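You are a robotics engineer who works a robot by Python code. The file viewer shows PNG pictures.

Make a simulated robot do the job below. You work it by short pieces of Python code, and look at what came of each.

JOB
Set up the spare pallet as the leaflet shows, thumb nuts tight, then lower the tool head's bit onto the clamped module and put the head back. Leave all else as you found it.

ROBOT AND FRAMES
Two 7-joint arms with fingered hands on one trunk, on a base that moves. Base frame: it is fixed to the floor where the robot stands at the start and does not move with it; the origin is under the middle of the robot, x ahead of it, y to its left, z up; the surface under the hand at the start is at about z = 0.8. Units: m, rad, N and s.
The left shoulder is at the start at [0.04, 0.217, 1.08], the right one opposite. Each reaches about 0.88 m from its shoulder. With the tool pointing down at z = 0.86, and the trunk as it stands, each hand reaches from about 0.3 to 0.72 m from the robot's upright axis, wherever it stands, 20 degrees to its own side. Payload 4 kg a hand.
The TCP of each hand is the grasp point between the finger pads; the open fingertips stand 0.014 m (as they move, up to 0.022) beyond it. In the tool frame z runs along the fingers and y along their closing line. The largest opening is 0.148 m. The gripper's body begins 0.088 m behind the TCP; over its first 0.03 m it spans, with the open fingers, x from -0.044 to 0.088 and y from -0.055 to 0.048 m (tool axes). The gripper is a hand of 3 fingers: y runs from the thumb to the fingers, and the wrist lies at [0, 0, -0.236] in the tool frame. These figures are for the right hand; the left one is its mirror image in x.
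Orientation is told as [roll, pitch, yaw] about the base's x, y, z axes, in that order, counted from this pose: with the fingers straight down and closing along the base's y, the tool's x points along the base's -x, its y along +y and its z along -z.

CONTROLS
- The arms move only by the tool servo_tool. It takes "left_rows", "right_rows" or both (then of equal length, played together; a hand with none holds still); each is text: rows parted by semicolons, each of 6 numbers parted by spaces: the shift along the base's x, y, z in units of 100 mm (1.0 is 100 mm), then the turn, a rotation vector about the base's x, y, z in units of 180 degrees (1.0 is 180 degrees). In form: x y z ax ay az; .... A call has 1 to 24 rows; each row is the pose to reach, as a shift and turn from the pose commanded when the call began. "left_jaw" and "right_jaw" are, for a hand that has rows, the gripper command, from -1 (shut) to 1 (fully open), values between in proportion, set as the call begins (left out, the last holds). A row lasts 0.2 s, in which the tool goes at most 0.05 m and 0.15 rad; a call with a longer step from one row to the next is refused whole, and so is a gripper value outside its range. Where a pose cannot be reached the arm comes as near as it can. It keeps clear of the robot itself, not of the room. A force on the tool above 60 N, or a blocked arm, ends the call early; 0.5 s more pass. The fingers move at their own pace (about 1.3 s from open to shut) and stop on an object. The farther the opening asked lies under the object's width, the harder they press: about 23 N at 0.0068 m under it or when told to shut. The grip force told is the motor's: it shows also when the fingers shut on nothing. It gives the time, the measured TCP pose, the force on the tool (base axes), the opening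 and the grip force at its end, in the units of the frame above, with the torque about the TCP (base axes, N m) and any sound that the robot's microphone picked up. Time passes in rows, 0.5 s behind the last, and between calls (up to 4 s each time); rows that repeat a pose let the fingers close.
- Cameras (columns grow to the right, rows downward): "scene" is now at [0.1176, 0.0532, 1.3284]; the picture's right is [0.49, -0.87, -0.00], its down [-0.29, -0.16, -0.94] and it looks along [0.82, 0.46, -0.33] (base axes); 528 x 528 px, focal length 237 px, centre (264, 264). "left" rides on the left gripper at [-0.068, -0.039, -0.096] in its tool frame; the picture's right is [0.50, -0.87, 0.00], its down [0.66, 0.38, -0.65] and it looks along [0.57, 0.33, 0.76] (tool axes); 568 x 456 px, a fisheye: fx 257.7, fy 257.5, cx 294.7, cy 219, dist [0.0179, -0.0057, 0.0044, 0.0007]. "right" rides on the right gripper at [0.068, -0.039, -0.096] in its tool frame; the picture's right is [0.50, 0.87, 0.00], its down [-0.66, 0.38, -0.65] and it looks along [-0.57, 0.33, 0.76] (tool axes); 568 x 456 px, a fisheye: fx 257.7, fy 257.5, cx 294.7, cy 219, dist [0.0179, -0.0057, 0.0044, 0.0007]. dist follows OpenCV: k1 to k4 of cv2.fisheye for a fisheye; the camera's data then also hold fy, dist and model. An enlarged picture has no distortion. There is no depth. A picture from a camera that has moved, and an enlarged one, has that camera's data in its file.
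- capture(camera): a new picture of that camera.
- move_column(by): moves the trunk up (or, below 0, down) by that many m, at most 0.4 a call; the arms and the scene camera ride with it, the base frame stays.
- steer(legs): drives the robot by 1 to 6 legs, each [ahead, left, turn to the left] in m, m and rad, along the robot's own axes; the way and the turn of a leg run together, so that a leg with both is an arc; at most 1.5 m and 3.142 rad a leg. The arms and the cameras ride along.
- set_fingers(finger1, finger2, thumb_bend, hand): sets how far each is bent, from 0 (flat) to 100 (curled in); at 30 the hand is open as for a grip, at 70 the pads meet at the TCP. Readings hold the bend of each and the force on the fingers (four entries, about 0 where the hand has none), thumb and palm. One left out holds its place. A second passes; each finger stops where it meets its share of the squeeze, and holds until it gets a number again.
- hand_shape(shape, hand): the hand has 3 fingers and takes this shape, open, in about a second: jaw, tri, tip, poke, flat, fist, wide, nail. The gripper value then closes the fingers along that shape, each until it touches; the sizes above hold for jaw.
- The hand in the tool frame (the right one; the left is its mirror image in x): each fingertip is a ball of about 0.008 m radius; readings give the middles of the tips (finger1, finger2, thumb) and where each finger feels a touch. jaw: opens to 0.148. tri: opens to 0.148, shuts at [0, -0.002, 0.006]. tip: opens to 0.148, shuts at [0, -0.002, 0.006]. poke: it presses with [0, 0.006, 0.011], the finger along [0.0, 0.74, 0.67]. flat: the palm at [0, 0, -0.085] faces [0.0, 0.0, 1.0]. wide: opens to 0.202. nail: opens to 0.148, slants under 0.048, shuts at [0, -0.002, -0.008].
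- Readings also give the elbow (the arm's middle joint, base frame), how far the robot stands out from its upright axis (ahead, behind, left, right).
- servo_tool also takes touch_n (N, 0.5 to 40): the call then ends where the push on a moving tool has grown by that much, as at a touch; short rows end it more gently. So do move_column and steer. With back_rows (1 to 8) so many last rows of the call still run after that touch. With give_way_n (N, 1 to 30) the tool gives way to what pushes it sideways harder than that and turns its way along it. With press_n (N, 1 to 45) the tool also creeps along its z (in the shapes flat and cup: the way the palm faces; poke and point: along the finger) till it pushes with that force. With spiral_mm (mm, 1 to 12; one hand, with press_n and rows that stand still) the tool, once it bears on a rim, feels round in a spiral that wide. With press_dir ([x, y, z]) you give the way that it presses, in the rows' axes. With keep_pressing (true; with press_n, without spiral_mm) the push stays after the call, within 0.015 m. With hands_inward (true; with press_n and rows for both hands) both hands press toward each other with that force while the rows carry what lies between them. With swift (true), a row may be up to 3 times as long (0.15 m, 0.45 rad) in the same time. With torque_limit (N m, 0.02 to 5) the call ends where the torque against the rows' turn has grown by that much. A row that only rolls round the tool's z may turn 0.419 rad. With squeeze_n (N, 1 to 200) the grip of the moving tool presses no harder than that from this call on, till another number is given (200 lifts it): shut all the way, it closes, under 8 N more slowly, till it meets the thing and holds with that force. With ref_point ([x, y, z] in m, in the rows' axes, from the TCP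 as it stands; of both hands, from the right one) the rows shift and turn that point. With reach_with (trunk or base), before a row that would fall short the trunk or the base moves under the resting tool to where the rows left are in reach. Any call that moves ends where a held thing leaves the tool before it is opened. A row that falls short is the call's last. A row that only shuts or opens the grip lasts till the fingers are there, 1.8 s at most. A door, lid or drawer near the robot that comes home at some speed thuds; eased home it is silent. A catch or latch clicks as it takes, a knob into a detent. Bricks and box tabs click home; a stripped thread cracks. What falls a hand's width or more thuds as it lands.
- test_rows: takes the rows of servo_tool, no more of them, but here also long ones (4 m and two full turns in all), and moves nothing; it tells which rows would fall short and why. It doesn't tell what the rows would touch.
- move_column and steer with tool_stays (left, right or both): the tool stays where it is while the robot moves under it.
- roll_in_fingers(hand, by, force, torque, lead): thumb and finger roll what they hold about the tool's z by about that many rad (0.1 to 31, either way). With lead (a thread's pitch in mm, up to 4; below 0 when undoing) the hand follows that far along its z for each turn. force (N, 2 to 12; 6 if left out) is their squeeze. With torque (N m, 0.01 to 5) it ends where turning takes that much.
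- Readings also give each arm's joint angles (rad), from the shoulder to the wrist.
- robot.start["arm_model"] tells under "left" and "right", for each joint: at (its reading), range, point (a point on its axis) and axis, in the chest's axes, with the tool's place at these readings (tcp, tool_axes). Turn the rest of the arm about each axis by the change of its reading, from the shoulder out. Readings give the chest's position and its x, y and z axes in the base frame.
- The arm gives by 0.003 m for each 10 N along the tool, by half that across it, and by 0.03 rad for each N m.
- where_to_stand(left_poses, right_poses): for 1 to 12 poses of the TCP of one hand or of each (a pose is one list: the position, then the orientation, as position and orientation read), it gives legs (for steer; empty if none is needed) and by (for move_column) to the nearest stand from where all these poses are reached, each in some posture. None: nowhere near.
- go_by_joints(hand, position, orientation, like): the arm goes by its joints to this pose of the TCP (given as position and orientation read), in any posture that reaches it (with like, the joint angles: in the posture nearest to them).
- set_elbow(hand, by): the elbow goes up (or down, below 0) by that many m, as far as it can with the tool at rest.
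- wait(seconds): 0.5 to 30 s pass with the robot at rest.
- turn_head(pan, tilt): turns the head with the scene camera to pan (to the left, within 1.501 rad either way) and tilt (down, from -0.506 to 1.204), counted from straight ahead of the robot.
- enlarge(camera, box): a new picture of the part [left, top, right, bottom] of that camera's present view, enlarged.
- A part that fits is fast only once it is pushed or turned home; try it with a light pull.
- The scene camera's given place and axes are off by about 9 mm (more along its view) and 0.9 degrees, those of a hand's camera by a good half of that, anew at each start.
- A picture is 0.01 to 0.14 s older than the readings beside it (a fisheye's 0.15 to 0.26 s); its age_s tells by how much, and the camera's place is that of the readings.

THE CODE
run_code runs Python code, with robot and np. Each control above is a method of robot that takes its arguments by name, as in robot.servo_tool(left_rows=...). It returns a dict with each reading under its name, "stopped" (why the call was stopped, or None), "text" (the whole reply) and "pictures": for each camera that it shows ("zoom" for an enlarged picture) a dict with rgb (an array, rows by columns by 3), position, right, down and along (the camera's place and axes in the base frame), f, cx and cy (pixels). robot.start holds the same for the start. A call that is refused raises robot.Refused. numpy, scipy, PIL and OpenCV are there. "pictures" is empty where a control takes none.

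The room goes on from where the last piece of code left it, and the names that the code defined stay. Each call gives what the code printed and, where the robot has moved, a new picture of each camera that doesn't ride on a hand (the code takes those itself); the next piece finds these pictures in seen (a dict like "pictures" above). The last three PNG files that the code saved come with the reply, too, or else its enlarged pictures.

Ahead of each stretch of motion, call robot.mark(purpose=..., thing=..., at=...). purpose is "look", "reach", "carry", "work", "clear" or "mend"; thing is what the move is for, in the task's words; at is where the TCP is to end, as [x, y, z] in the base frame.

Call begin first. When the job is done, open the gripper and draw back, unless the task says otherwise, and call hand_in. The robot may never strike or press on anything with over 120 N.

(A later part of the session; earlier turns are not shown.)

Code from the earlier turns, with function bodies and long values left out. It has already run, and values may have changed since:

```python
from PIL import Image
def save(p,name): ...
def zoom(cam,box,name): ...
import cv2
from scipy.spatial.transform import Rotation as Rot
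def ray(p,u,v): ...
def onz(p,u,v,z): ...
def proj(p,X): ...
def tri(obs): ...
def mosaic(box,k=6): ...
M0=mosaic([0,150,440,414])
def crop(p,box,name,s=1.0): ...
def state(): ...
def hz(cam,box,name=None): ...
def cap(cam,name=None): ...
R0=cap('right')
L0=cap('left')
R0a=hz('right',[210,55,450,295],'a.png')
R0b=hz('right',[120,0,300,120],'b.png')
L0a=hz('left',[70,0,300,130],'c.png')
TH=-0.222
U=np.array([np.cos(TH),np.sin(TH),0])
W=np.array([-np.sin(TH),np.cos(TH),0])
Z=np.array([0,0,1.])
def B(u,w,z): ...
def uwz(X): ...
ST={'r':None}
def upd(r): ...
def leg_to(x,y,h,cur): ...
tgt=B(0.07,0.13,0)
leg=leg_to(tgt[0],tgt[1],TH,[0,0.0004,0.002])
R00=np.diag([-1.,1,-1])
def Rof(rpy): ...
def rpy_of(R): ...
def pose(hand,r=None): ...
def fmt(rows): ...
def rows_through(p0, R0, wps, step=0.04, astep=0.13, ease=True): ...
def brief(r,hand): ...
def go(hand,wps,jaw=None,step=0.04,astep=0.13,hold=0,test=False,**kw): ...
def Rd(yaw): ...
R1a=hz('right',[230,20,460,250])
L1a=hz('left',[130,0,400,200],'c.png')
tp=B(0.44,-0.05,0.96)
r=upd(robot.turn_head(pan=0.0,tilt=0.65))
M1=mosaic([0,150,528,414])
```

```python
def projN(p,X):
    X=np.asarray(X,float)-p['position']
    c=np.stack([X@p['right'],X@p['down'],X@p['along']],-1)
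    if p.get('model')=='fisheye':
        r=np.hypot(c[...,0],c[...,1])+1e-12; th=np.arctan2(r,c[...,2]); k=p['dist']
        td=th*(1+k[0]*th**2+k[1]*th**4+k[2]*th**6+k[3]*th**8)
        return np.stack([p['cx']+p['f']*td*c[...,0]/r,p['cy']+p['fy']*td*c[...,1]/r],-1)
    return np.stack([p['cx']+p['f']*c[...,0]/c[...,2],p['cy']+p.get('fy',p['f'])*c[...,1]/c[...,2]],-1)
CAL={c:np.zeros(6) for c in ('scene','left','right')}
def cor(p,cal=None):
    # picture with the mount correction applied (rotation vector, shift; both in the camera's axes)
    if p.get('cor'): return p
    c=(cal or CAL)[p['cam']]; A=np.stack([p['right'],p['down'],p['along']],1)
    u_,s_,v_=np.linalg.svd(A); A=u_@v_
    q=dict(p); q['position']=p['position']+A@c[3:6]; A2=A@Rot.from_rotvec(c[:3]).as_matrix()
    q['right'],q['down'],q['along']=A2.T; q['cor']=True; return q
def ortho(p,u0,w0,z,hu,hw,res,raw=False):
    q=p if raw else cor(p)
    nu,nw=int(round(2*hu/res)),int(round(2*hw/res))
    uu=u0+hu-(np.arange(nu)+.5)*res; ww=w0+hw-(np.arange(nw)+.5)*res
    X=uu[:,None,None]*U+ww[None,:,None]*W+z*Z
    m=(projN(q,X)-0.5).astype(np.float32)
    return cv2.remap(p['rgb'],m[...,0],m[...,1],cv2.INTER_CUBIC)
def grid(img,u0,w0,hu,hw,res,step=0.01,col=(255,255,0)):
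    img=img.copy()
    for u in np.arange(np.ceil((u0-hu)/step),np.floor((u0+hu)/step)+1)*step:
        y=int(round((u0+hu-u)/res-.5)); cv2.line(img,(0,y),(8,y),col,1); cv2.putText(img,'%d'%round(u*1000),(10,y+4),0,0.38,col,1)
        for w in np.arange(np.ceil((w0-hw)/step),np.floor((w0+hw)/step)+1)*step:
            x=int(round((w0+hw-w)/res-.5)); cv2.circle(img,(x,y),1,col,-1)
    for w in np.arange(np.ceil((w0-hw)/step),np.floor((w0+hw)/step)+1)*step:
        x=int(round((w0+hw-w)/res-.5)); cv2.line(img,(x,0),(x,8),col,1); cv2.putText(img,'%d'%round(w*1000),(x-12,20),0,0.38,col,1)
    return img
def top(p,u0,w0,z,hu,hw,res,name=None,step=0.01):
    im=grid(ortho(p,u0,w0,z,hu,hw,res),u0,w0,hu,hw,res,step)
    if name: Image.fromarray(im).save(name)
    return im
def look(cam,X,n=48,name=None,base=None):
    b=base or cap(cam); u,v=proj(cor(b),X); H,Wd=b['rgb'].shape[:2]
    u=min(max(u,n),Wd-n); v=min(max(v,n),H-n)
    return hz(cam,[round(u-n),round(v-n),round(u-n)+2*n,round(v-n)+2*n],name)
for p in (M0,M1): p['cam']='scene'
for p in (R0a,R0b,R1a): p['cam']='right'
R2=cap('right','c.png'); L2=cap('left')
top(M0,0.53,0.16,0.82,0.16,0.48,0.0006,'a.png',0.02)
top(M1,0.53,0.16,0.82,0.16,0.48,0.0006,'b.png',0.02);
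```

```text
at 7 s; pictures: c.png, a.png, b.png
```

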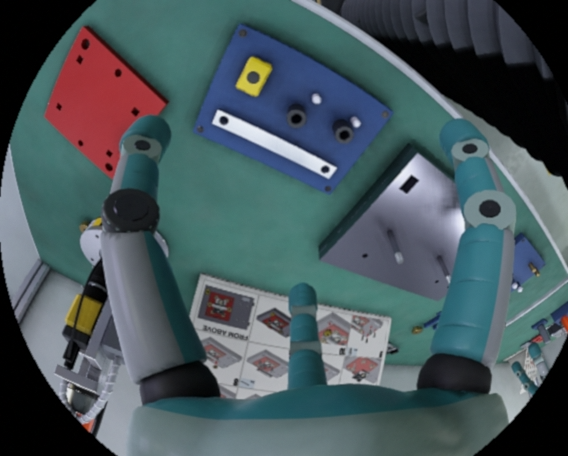

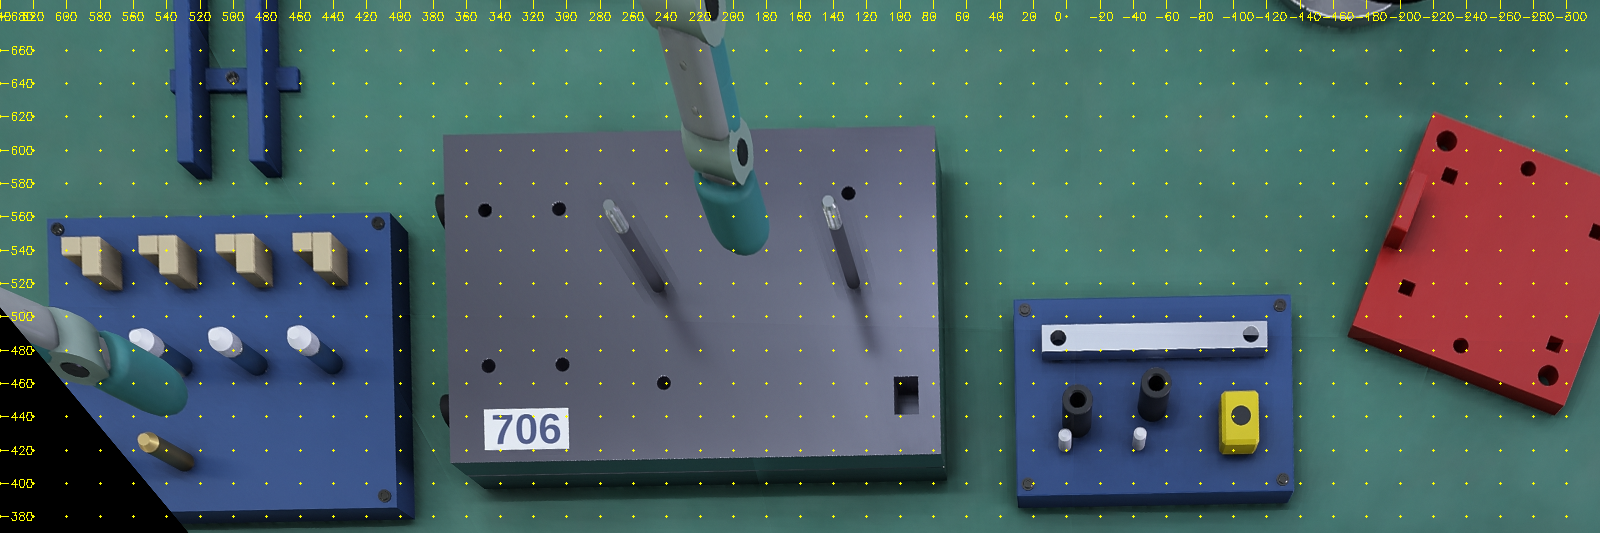

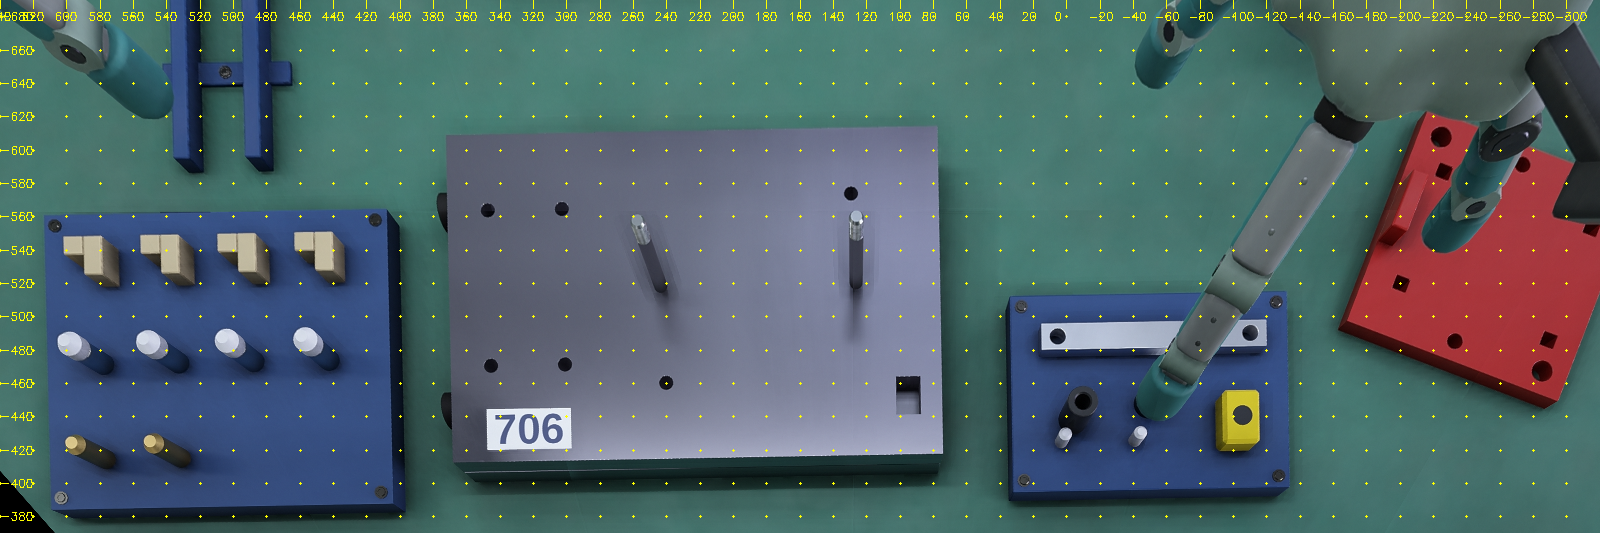

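```python
FE={'A':(564,348,822,3.8),'Bh':(565,303,822,3.8),'C':(471,346,822,3.8),'D':(471,301,822,3.8),'E':(460,241,822,3.8),'F':(574,130,822,3.8),
'l1':(553,605,812,4),'l2':(556,413,812,4),'l3':(391,602,812,4),'l4':(393,409,812,4),
'r1':(504,26,812,3.6),'r2':(507,-127,812,3.6),'r3':(400,24,812,3.6),'r4':(403,-129,812,3.6),
'tag':(441,-105,822,6),'b1':(488,5,820,4.3),'b2':(490,-110,820,4.3)}
PT={k:B(v[0]/1e3,v[1]/1e3,v[2]/1e3) for k,v in FE.items()}; RAD={k:v[3]/1e3 for k,v in FE.items()}
def circ_fit(p,X,rad,search=0.006,res=0.0001,show=None):
    # find a circle of about this radius in the top view by its edge
    u0,w0,z=uwz(X); h=search+rad*1.6
    q=cor(p); pc=projN(q,X); H,Wd=p['rgb'].shape[:2]
    if (X-q['position'])@q['along']<0 or not(4<pc[0]<Wd-4 and 4<pc[1]<H-4): return None
    im=ortho(p,u0,w0,z,h,h,res); g=cv2.GaussianBlur(np.log(im.astype(np.float32).mean(2)+12),(0,0),1.5)
    gx=cv2.Sobel(g,cv2.CV_32F,1,0);gy=cv2.Sobel(g,cv2.CV_32F,0,1); m=np.hypot(gx,gy)+1e-6; sc=1/np.sqrt(m+0.02); gx*=sc; gy*=sc
    best=(-1,)
    for rr in np.arange(0.8,1.25,0.025)*rad/res:
        n=int(rr+4); yy,xx=np.mgrid[-n:n+1,-n:n+1]; d=np.hypot(xx,yy)+1e-6; k=np.exp(-(d-rr)**2/2).astype(np.float32); k/=k.sum()
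        s=cv2.filter2D(gx,-1,(k*xx/d).astype(np.float32))+cv2.filter2D(gy,-1,(k*yy/d).astype(np.float32)); s=np.abs(s)
        c=(s.shape[0]-1)/2; Y,Xx=np.mgrid[:s.shape[0],:s.shape[1]]; s[np.hypot(Y-c,Xx-c)>search/res]=0
        j,i=np.unravel_index(s.argmax(),s.shape)
        if s[j,i]>best[0]: best=(s[j,i],j,i,rr)
    s,j,i,rr=best; Xn=B(u0+h-(j+.5)*res,w0+h-(i+.5)*res,z)
    v=im.copy(); cv2.circle(v,(int(i),int(j)),int(round(rr)),(255,0,0),1)
    return dict(X=Xn,px=projN(q,Xn),r=rr*res,s=float(s),im=v)
def sheet(items,name,cols=10,sz=150):
    rows=int(np.ceil(len(items)/cols)); S=np.zeros((rows*sz,cols*sz,3),np.uint8)
    for n,(t,im) in enumerate(items):
        a=cv2.resize(im,(sz,sz),interpolation=cv2.INTER_AREA); cv2.putText(a,t,(2,12),0,0.42,(255,255,0),1)
        S[n//cols*sz:(n//cols+1)*sz,n%cols*sz:(n%cols+1)*sz]=a
    Image.fromarray(S).save(name)
cands=[]
def tryf(st,p,keys,search=0.008):
    for k in keys:
        f=circ_fit(p,PT[k],RAD[k],search)
        if f: cands.append((st,k,p,f))
tryf('M0',M0,FE); tryf('M1',M1,FE)
tryf('R0',R0a,['A','Bh','C','D','E','F','r1','l2','l4'],0.012); tryf('R0',R0b,['r1','r2','r3','tag','b1','b2'],0.012)
tryf('R1',R1a,['A','Bh','C','D','E','F'],0.012)
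tryf('L0',L0a,['l1','l3','l4'],0.012); tryf('L1',L1a,['l1','l2','l3','l4'],0.012)
for k in ['F','r1','r2','r3','r4','tag','b1','b2']: tryf('R2',look('right',PT[k],base=R2),[k],0.012)
for k in ['A','Bh','C','D','l1','l2','l3','l4']: tryf('L2',look('left',PT[k],base=L2),[k],0.012)
sheet([('%d %s %s'%(n,c[0],c[1]),c[3]['im']) for n,c in enumerate(cands)],'a.png',11,140)
```

```text
at 7 s; pictures: a.png
```

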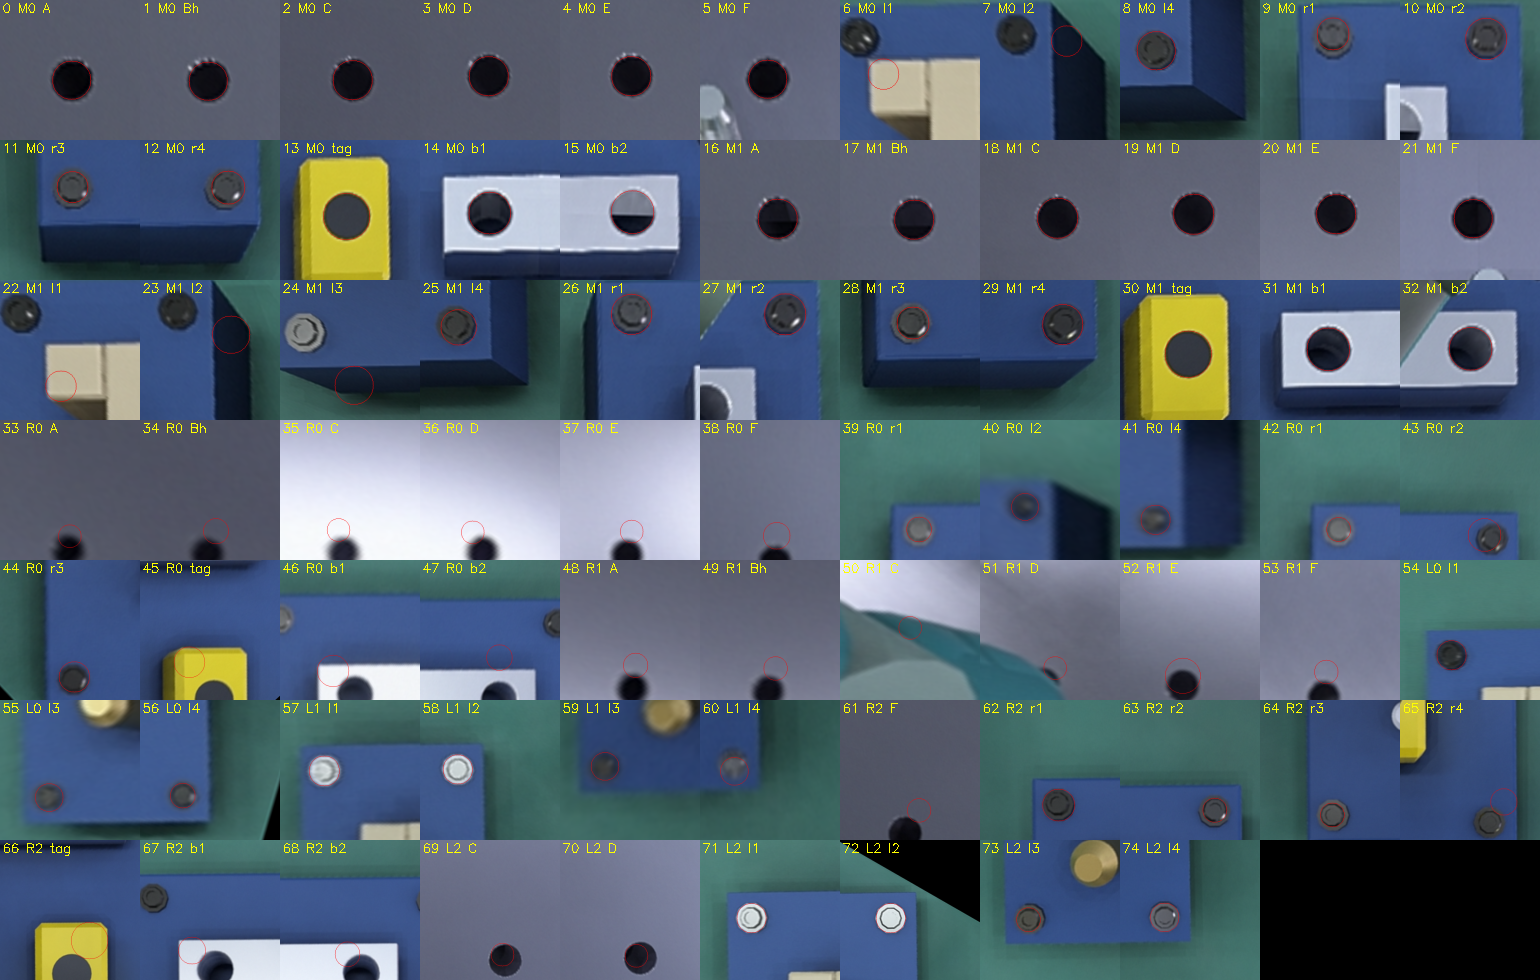

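```python
old=cands; cands=[c for n,c in enumerate(old) if c[0][0]=='M' and n not in (6,7,22,23,24)]
for k in ('A','Bh','C','D','E','F'): RAD[k]=0.0041
for n in (6,7,22,23,24):
    st,k,p,_=old[n]; cands.append((st,k,p,circ_fit(p,PT[k]+B(0.007,0.008,0),0.004,0.007)))
for n,(st,k,p,_) in enumerate(old):
    if st[0]=='M' or n in (50,51,39): continue
    sh=B(-0.015,0,0) if st[0]=='R' else B(-0.011,0.002,0)
    if k[0] in 'l': sh=B(-0.005,0.002,0)
    if k[0]=='r': sh=B(-0.011,0.0,0)
    f=circ_fit(p,PT[k]+sh,RAD[k],0.007)
    if f: cands.append((st,k,p,f))
sheet([('%d %s %s'%(n,c[0],c[1]),c[3]['im']) for n,c in enumerate(cands)],'a.png',11,140)
```

```text
at 7 s; pictures: a.png
```

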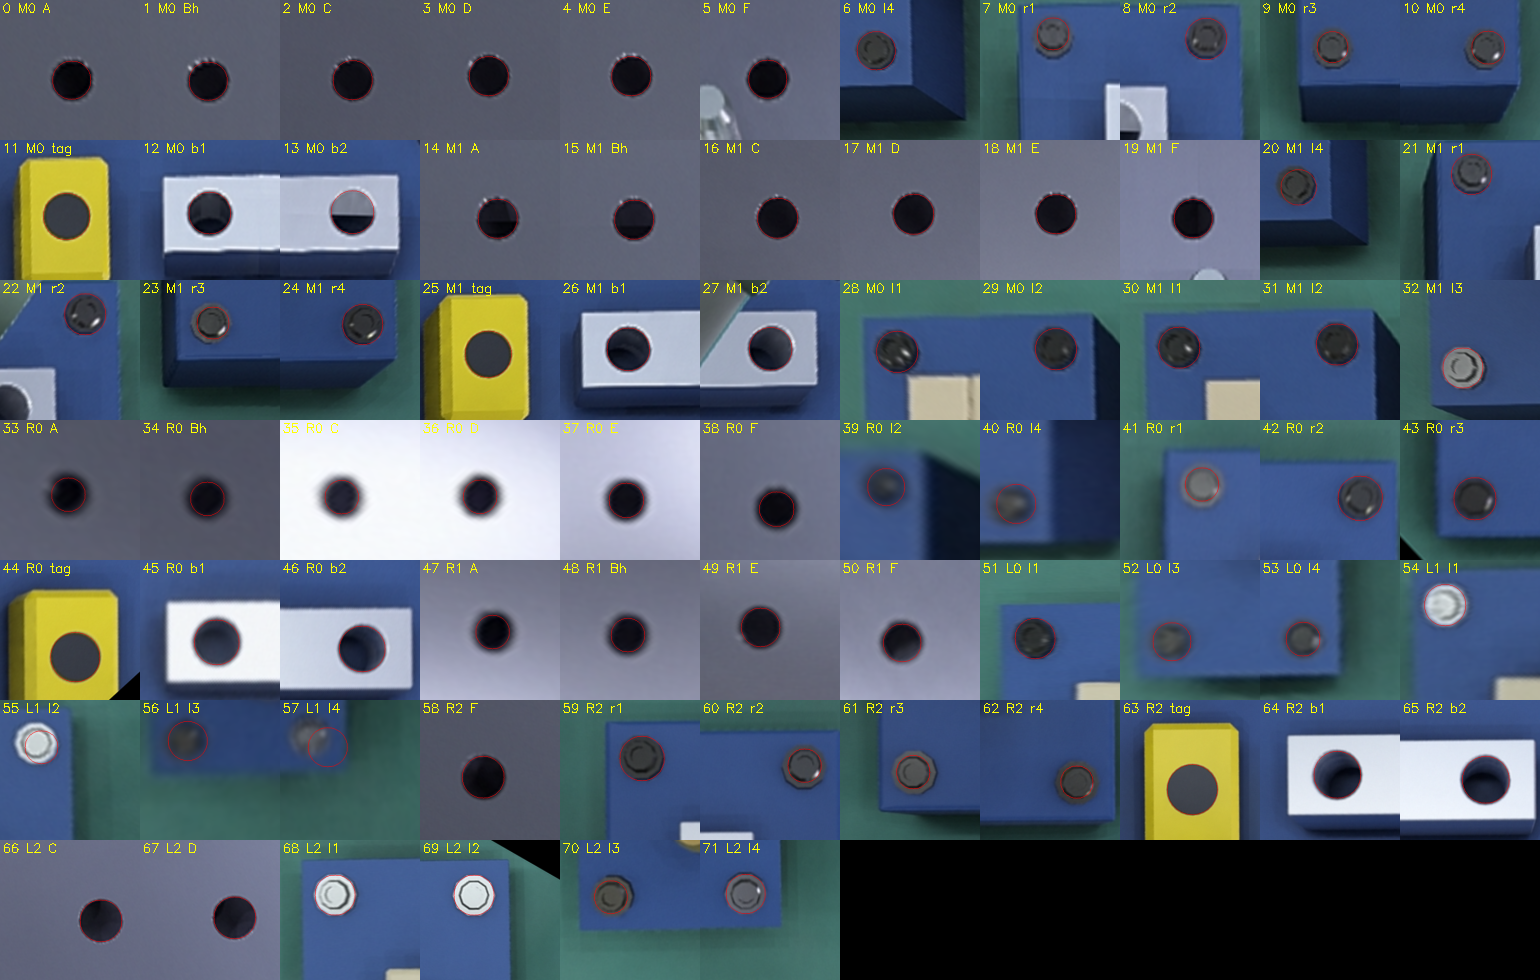

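```python
from scipy.optimize import least_squares
OBS=[]
def addobs(st,k,p,px,sig=0.0002):
    q={a:b for a,b in p.items() if a!='rgb'}; OBS.append((st,k,q,np.array(px,float),sig))
for n,(st,k,p,f) in enumerate(cands):
    if n in (55,57): continue
    addobs(st,k,p,f['px'],0.0005 if k[0] in 'lr' else 0.0002)
PLANES=[['A','Bh','C','D','E','F'],['l1','l2','l3','l4'],['r1','r2','r3','r4'],['b1','b2']]
EXTRA=[]
STC={}
def bundle(verbose=True):
    keys=sorted({o[1] for o in OBS}); sts=sorted({o[0] for o in OBS}); cams=['scene','left','right']
    x0=np.concatenate([CAL[c] for c in cams]+[PT[k] for k in keys]+[STC.get(s,np.zeros(6)) for s in sts])
    ki={k:18+3*i for i,k in enumerate(keys)}; si={s:18+3*len(keys)+6*i for i,s in enumerate(sts)}
    A=np.array([np.stack([o[2]['right'],o[2]['down'],o[2]['along']],1) for o in OBS]); u_,s_,v_=np.linalg.svd(A); A=u_@v_
    P=np.array([o[2]['position'] for o in OBS])
    D=np.array([ray(dict(o[2],right=np.array([1,0,0.]),down=np.array([0,1.,0]),along=np.array([0,0,1.])),*o[3])[1] for o in OBS])
    ci=np.array([cams.index(o[2]['cam'])*6 for o in OBS])[:,None]+np.arange(6); kk=np.array([ki[o[1]] for o in OBS])[:,None]+np.arange(3); ss=np.array([si[o[0]] for o in OBS])[:,None]+np.arange(6)
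    sg=np.array([o[4] for o in OBS])
    def ro(x):
        c=x[ci]+x[ss]; A2=A@Rot.from_rotvec(c[:,:3]).as_matrix(); o=P+np.einsum('nij,nj->ni',A,c[:,3:]); d=np.einsum('nij,nj->ni',A2,D)
        v=x[kk]-o; return v-d*(v*d).sum(1)[:,None]
    def res(x):
        R=[(ro(x)/sg[:,None]).ravel()]
        R.append(x[0:6]/np.array([.009]*3+[.005,.005,.008])); R.append(x[6:12]/np.array([.005]*3+[.003,.003,.0045])); R.append(x[12:18]/np.array([.005]*3+[.003,.003,.0045]))
        for s in sts: R.append(x[si[s]:si[s]+6]/np.array([.0012]*3+[.0003]*3))
        for pl in PLANES:
            z=np.array([x[ki[k]+2] for k in pl if k in ki])
            if len(z): R.append((z-z.mean())/0.0001)
        for k,ax,val,s in EXTRA:
            if k in ki: R.append([(x[ki[k]:ki[k]+3]@ax-val)/s])
        return np.concatenate(R)
    o=least_squares(res,x0,loss='soft_l1',x_scale=0.001,f_scale=2); x=o.x
    cov=np.linalg.pinv(o.jac.T@o.jac); sd=np.sqrt(np.diag(cov))
    for i,c in enumerate(cams): CAL[c]=x[6*i:6*i+6].copy(); print(c,CAL[c]*1e3,'+-',(sd[6*i:6*i+6]*1e3).round(1))
    for k in keys:
        PT[k]=x[ki[k]:ki[k]+3].copy()
        if verbose: print(k,(uwz(PT[k])*1e3).round(1),(sd[ki[k]:ki[k]+3]*1e3).round(1))
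    for s in sts: STC[s]=x[si[s]:si[s]+6].copy()
    e=np.linalg.norm(ro(x),axis=1); print('rms mm',np.sqrt((e**2).mean())*1e3,[(OBS[i][0],OBS[i][1],round(e[i]*1e3,2)) for i in np.argsort(-e)[:5]])
    if verbose: print({s:(STC[s]*1e3).round(1).tolist() for s in sts})
bundle()
```

```text
scene [ -9.4683   6.922    1.7291   2.5249   2.8032 -10.2163] +- [2.5 2.4 2.  1.9 2.5 2.3]
left [-2.3384 -2.1131  1.5859  0.3156 -0.2059 -3.0405] +- [3.4 3.  2.8 2.1 2.3 2.5]
right [ 5.422   5.3322 -2.8306 -8.7223 -0.0393  3.3963] +- [2.3 2.7 2.3 2.  2.  2.3]
A [550.8 341.4 819.8] [1.9 2.1 2.7]
Bh [551.4 297.  819.8] [1.9 2.  2.7]
C [458.2 340.6 819.8] [1.8 2.  2.7]
D [458.7 296.2 819.8] [1.8 2.  2.7]
E [447.5 235.6 819.8] [1.7 1.9 2.7]
F [559.8 123.8 819.8] [1.8 1.9 2.7]
b1 [477.3  -1.6 814.6] [1.7 1.9 2.7]
b2 [ 478.9 -118.9  814.6] [1.8 1.9 2.7]
l1 [553.9 615.3 805.2] [2.3 2.7 2.8]
l2 [556.2 417.4 805.3] [2.  2.2 2.8]
l3 [386.4 613.5 805.3] [2.2 2.7 2.8]
l4 [388.6 415.6 805.3] [1.9 2.1 2.8]
r1 [500.2  18.8 807.2] [1.8 1.9 2.7]
r2 [ 502.2 -138.7  807.2] [1.8 2.  2.7]
r3 [393.3  17.5 807.3] [1.7 1.8 2.7]
r4 [ 395.3 -140.3  807.2] [1.8 1.9 2.7]
tag [ 426.3 -111.4  820. ] [1.8 1.9 2.7]
rms mm 0.2738548153590043 [('L1', 'l3', np.float64(0.91)), ('R1', 'F', np.float64(0.76)), ('L1', 'l1', np.float64(0.67)), ('M0', 'l1', np.float64(0.54)), ('L0', 'l4', np.float64(0.48))]
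{'L0': [0.8, -0.2, 0.1, 0.0, -0.1, -0.1], 'L1': [-1.4, 1.7, 0.4, 0.3, 0.2, 0.1], 'L2': [0.3, -1.6, -0.4, -0.3, -0.1, 0.0], 'M0': [-0.1, 0.7, -0.1, 0.3, -0.1, -0.4], 'M1': [-0.1, -0.6, 0.1, -0.3, 0.1, 0.3], 'R0': [0.3, -0.0, -0.9, 0.1, 0.1, 0.2], 'R1': [-0.0, 0.3, 0.2, -0.3, -0.0, -2.1], 'R2': [-0.0, 0.0, 0.5, 0.1, -0.0, 0.6]}
at 7 s; pictures: none, as the robot has not moved
```

```python
pb=look('left',B(0.405,0.555,0.815),base=L2,name='a.png')
crop(M1,[100,1330,420,1500],'b.png',4)
ims=[top(p,0.405,0.56,0.828,0.03,0.06,0.00012,step=0.01) for p in (pb,M1)]
Image.fromarray(np.vstack(ims)).save('c.png')
```

```text
at 7 s; pictures: a.png, b.png, c.png
```

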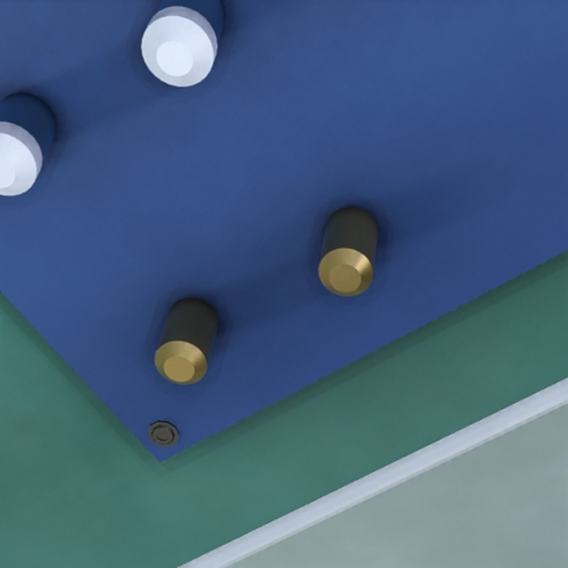

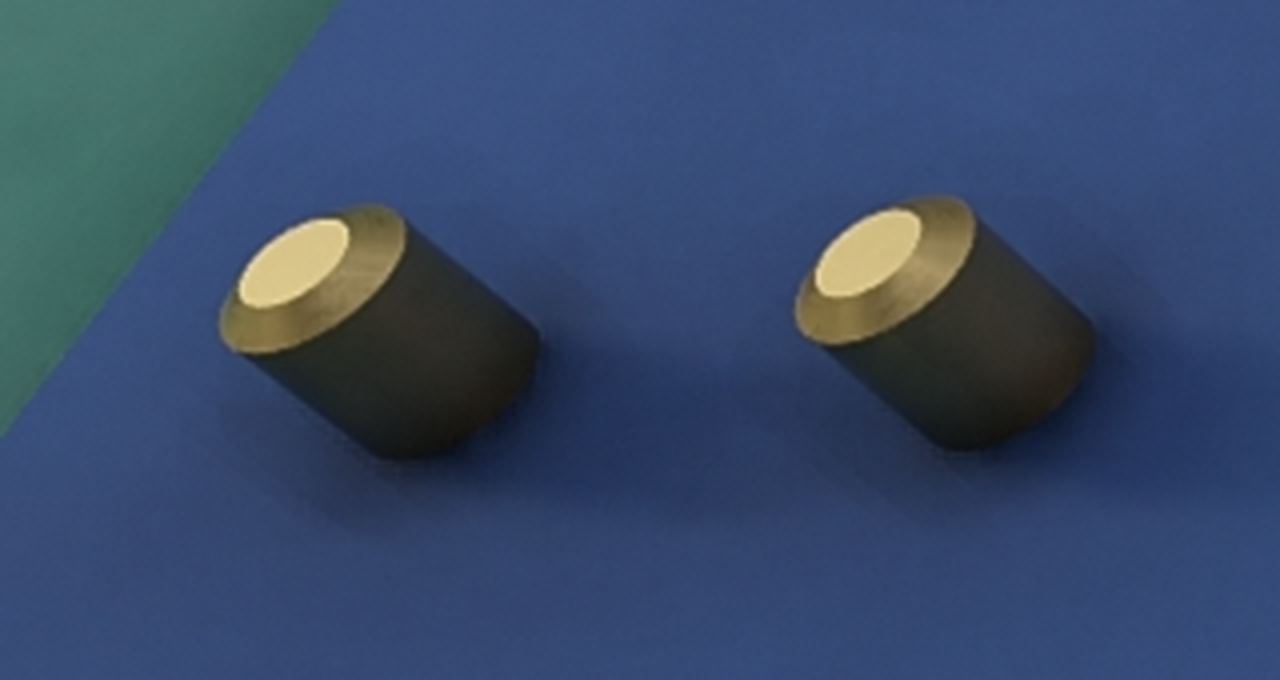

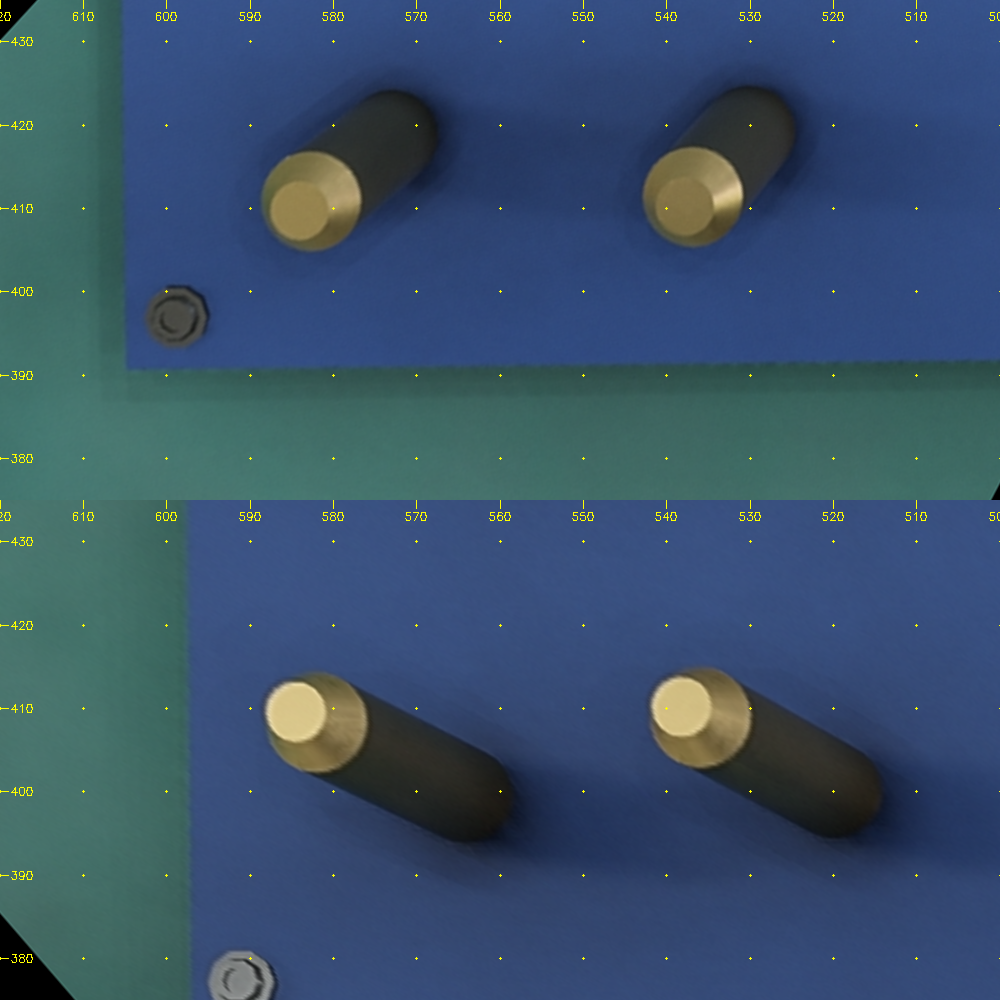

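```python
def jw(w): return float(np.clip(w/0.148*2-1,-1,1))
PT['bp1']=B(0.4102,0.538,0.828); PT['bp2']=B(0.4097,0.5842,0.828)
tp=B(0.4102,0.538,0.862)
robot.mark(purpose='reach',thing='first brass locating pin',at=list(B(0.4102,0.538,0.827)))
r=go('left',[(tp,Rd(0))],jaw=jw(0.03),step=0.03)
print(r['left_fingertips'],r['left_joint angles'],r['left_bend'])
L3=cap('left','a.png'); p=look('left',PT['bp1'],n=90,base=L3,name='b.png')
```

```text
t 9.2 stop: None | left uwz [0.4077 0.5382 0.8654] rpy [-0.002, 0.002, -0.221] F [0.4, 0.4, 0.4] M [0.01, 0.02, -0.01] w 0.0296 g 0.0 ff [0.0, 0.0, 0.0, 0.0, 0.0, 0.1]
    ["left joints allow a turn about the tool's z of: [1.396, -4.538]"]
[[-0.0179, 0.011, 0.0053], [0.018, 0.0103, 0.0048], [0.0002, -0.0227, 0.0066]] [1.534, 1.459, -1.449, 2.204, -2.192, 2.011, -1.491] [63.0, 63.0, 62.0]
at 9 s; pictures: scene, a.png, b.png
```

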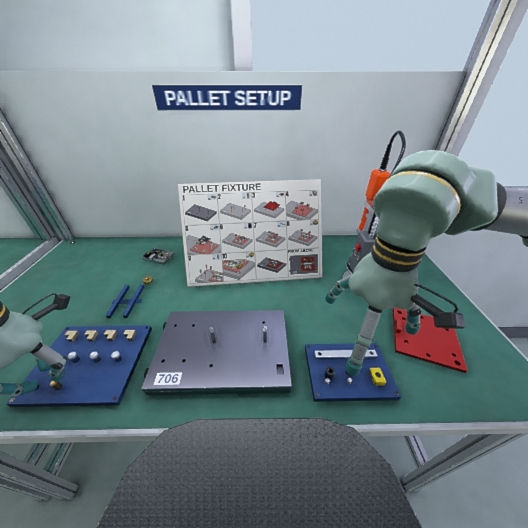

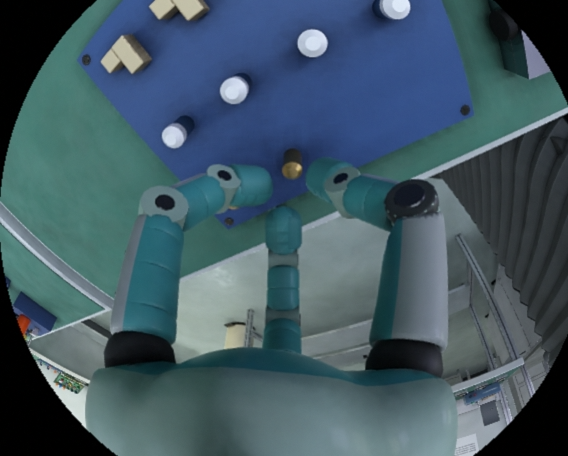

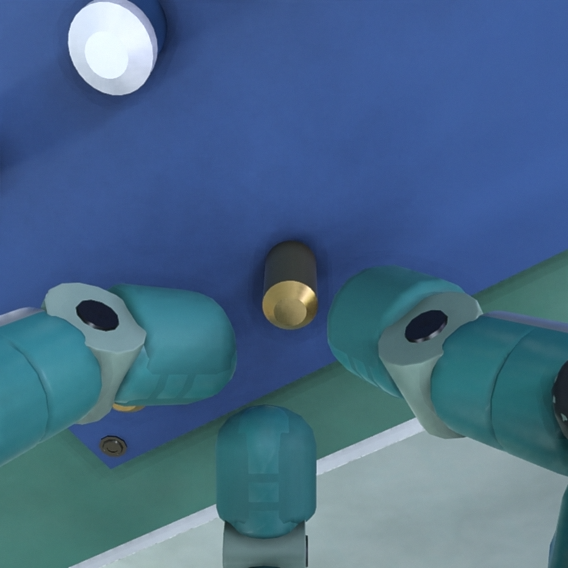

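```python
def axes(p):
    A=np.stack([p['right'],p['down'],p['along']],1); u_,s_,v_=np.linalg.svd(A); return u_@v_
MNT={}
for h,pp in (('left',L0),('right',R0)): pass
def mount_from(h,p,r):
    t,R=pose(h,r); return R.T@(p['position']-t),R.T@axes(p)
rs=robot.start
print(mount_from('left',L3,ST['r'])); print(mount_from('right',cap('right'),ST['r']))
print(rs['pictures'].keys())
f=circ_fit(p,PT['bp1'],0.0036,0.003); print(uwz(f['X']),f['r'])
hz('scene',[0,310,100,410],'a.png')
top(p,0.41,0.538,0.828,0.035,0.045,0.0001,'b.png');
```

```text
(array([-0.0688, -0.0411, -0.0961]), array([[ 0.5004,  0.6548,  0.5665],
       [-0.8658,  0.3784,  0.3274],
       [ 0.    , -0.6543,  0.7562]]))
(array([ 0.0685, -0.0398, -0.0968]), array([[ 0.4998, -0.655 , -0.5667],
       [ 0.8661,  0.3789,  0.326 ],
       [ 0.0012, -0.6538,  0.7567]]))
dict_keys(['scene', 'right', 'left'])
[0.4115 0.5353 0.828 ] 0.004320000000000001
at 9 s; pictures: a.png, b.png
```

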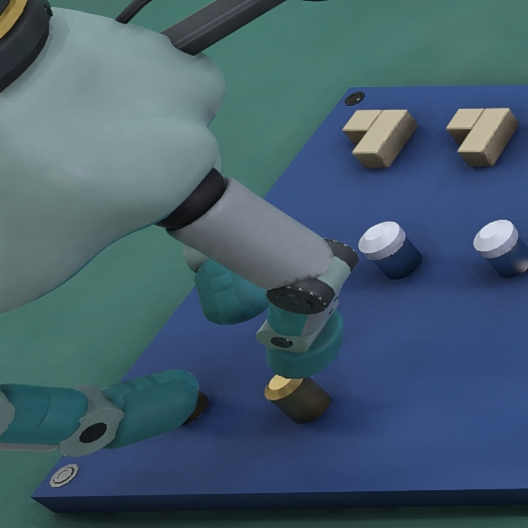

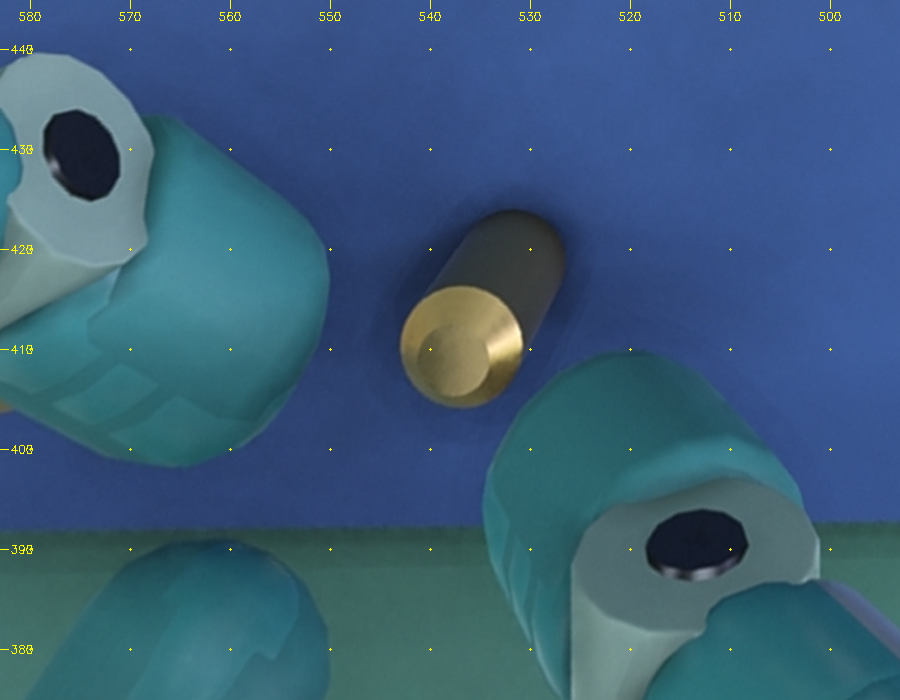

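```python
NOM={'left':(np.array([-0.068,-0.039,-0.096]),np.array([[0.5,0.655,0.5665],[-0.866,0.378,0.327],[0,-0.654,0.756]])),
     'right':(np.array([0.068,-0.039,-0.096]),np.array([[0.5,-0.655,-0.5665],[0.866,0.378,0.327],[0,-0.654,0.756]]))}
for h in NOM:
    u_,s_,v_=np.linalg.svd(NOM[h][1]); NOM[h]=(NOM[h][0],u_@v_)
    print(h,mount_from(h,robot.start['pictures'][h],robot.start)[0], Rot.from_matrix(NOM[h][1].T@mount_from(h,robot.start['pictures'][h],robot.start)[1]).as_rotvec())
def tcp_from(p):
    h=p['cam']; R=axes(p)@NOM[h][1].T; return p['position']-R@NOM[h][0],R
def draw_ball(im,p,X,r,col=(255,0,0),s=1):
    q=cor(p); d=X-q['position']; d/=np.linalg.norm(d); a=np.cross(d,[0.3,0.5,0.1]); a/=np.linalg.norm(a); b=np.cross(d,a)
    t=np.linspace(0,2*np.pi,60)[:,None]; pts=projN(q,X+r*(np.cos(t)*a+np.sin(t)*b))*s-0.5
    cv2.polylines(im,[(pts*16).astype(np.int32)],True,col,1,cv2.LINE_AA,4)
def draw_circ(im,p,X,r,col=(255,0,0),s=1,n=Z):
    q=cor(p); a=np.cross(n,[0.3,0.5,0.1]); a/=np.linalg.norm(a); b=np.cross(n,a)
    t=np.linspace(0,2*np.pi,60)[:,None]; pts=projN(q,X+r*(np.cos(t)*a+np.sin(t)*b))*s-0.5
    cv2.polylines(im,[(pts*16).astype(np.int32)],True,col,1,cv2.LINE_AA,4)
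def draw_poly(im,p,Xs,col=(255,0,0),s=1,closed=True):
    pts=projN(cor(p),np.array(Xs))*s-0.5
    cv2.polylines(im,[(pts*16).astype(np.int32)],closed,col,1,cv2.LINE_AA,4)
def up(p,s): return cv2.resize(p['rgb'],None,fx=s,fy=s,interpolation=cv2.INTER_CUBIC)
t,R=tcp_from(p); print(uwz(t),rpy_of(R))
im=up(p,2)
for ft in ST['r']['left_fingertips']: draw_ball(im,p,t+R@np.array(ft),0.008,s=2)
Image.fromarray(im).save('a.png')
```

```text
left [-0.0673 -0.0402 -0.0959] [ 0.0002 -0.0007  0.0031]
right [ 0.0677 -0.0389 -0.097 ] [-0.0009  0.0006  0.0014]
[0.4086 0.5362 0.8655] [-0.0019  0.0021 -0.2215]
at 9 s; pictures: a.png
```

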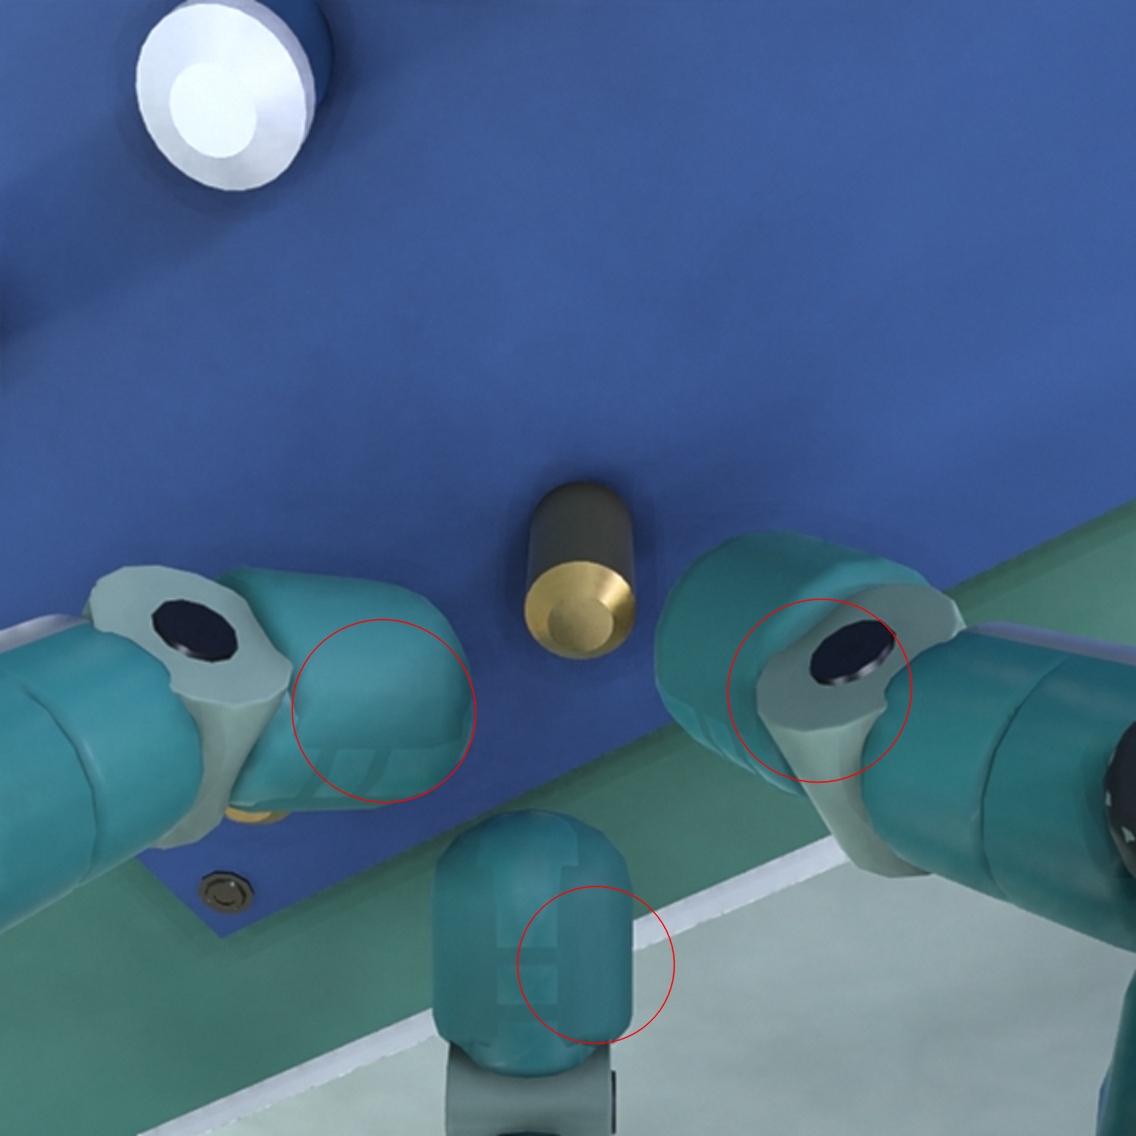

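```python
S3=cap('scene'); R3=cap('right')
def tips(h,r=None):
    r=r or ST['r']; t,R=pose(h,r); return [t+R@np.array(f) for f in r[h+'_fingertips']]
def show_tips(cam,h,n,base,s=2):
    T=tips(h); p=look(cam,np.mean(T,0),n=n,base=base); im=up(p,s)
    for X in T: draw_ball(im,p,X,0.008,s=s)
    return p,im
p1,im=show_tips('scene','left',44,S3); Image.fromarray(im).save('a.png')
p2,im=show_tips('scene','right',60,S3); Image.fromarray(im).save('b.png')
p3,im=show_tips('right','right',190,R3); Image.fromarray(im).save('c.png')
```

```text
at 9 s; pictures: a.png, b.png, c.png
```

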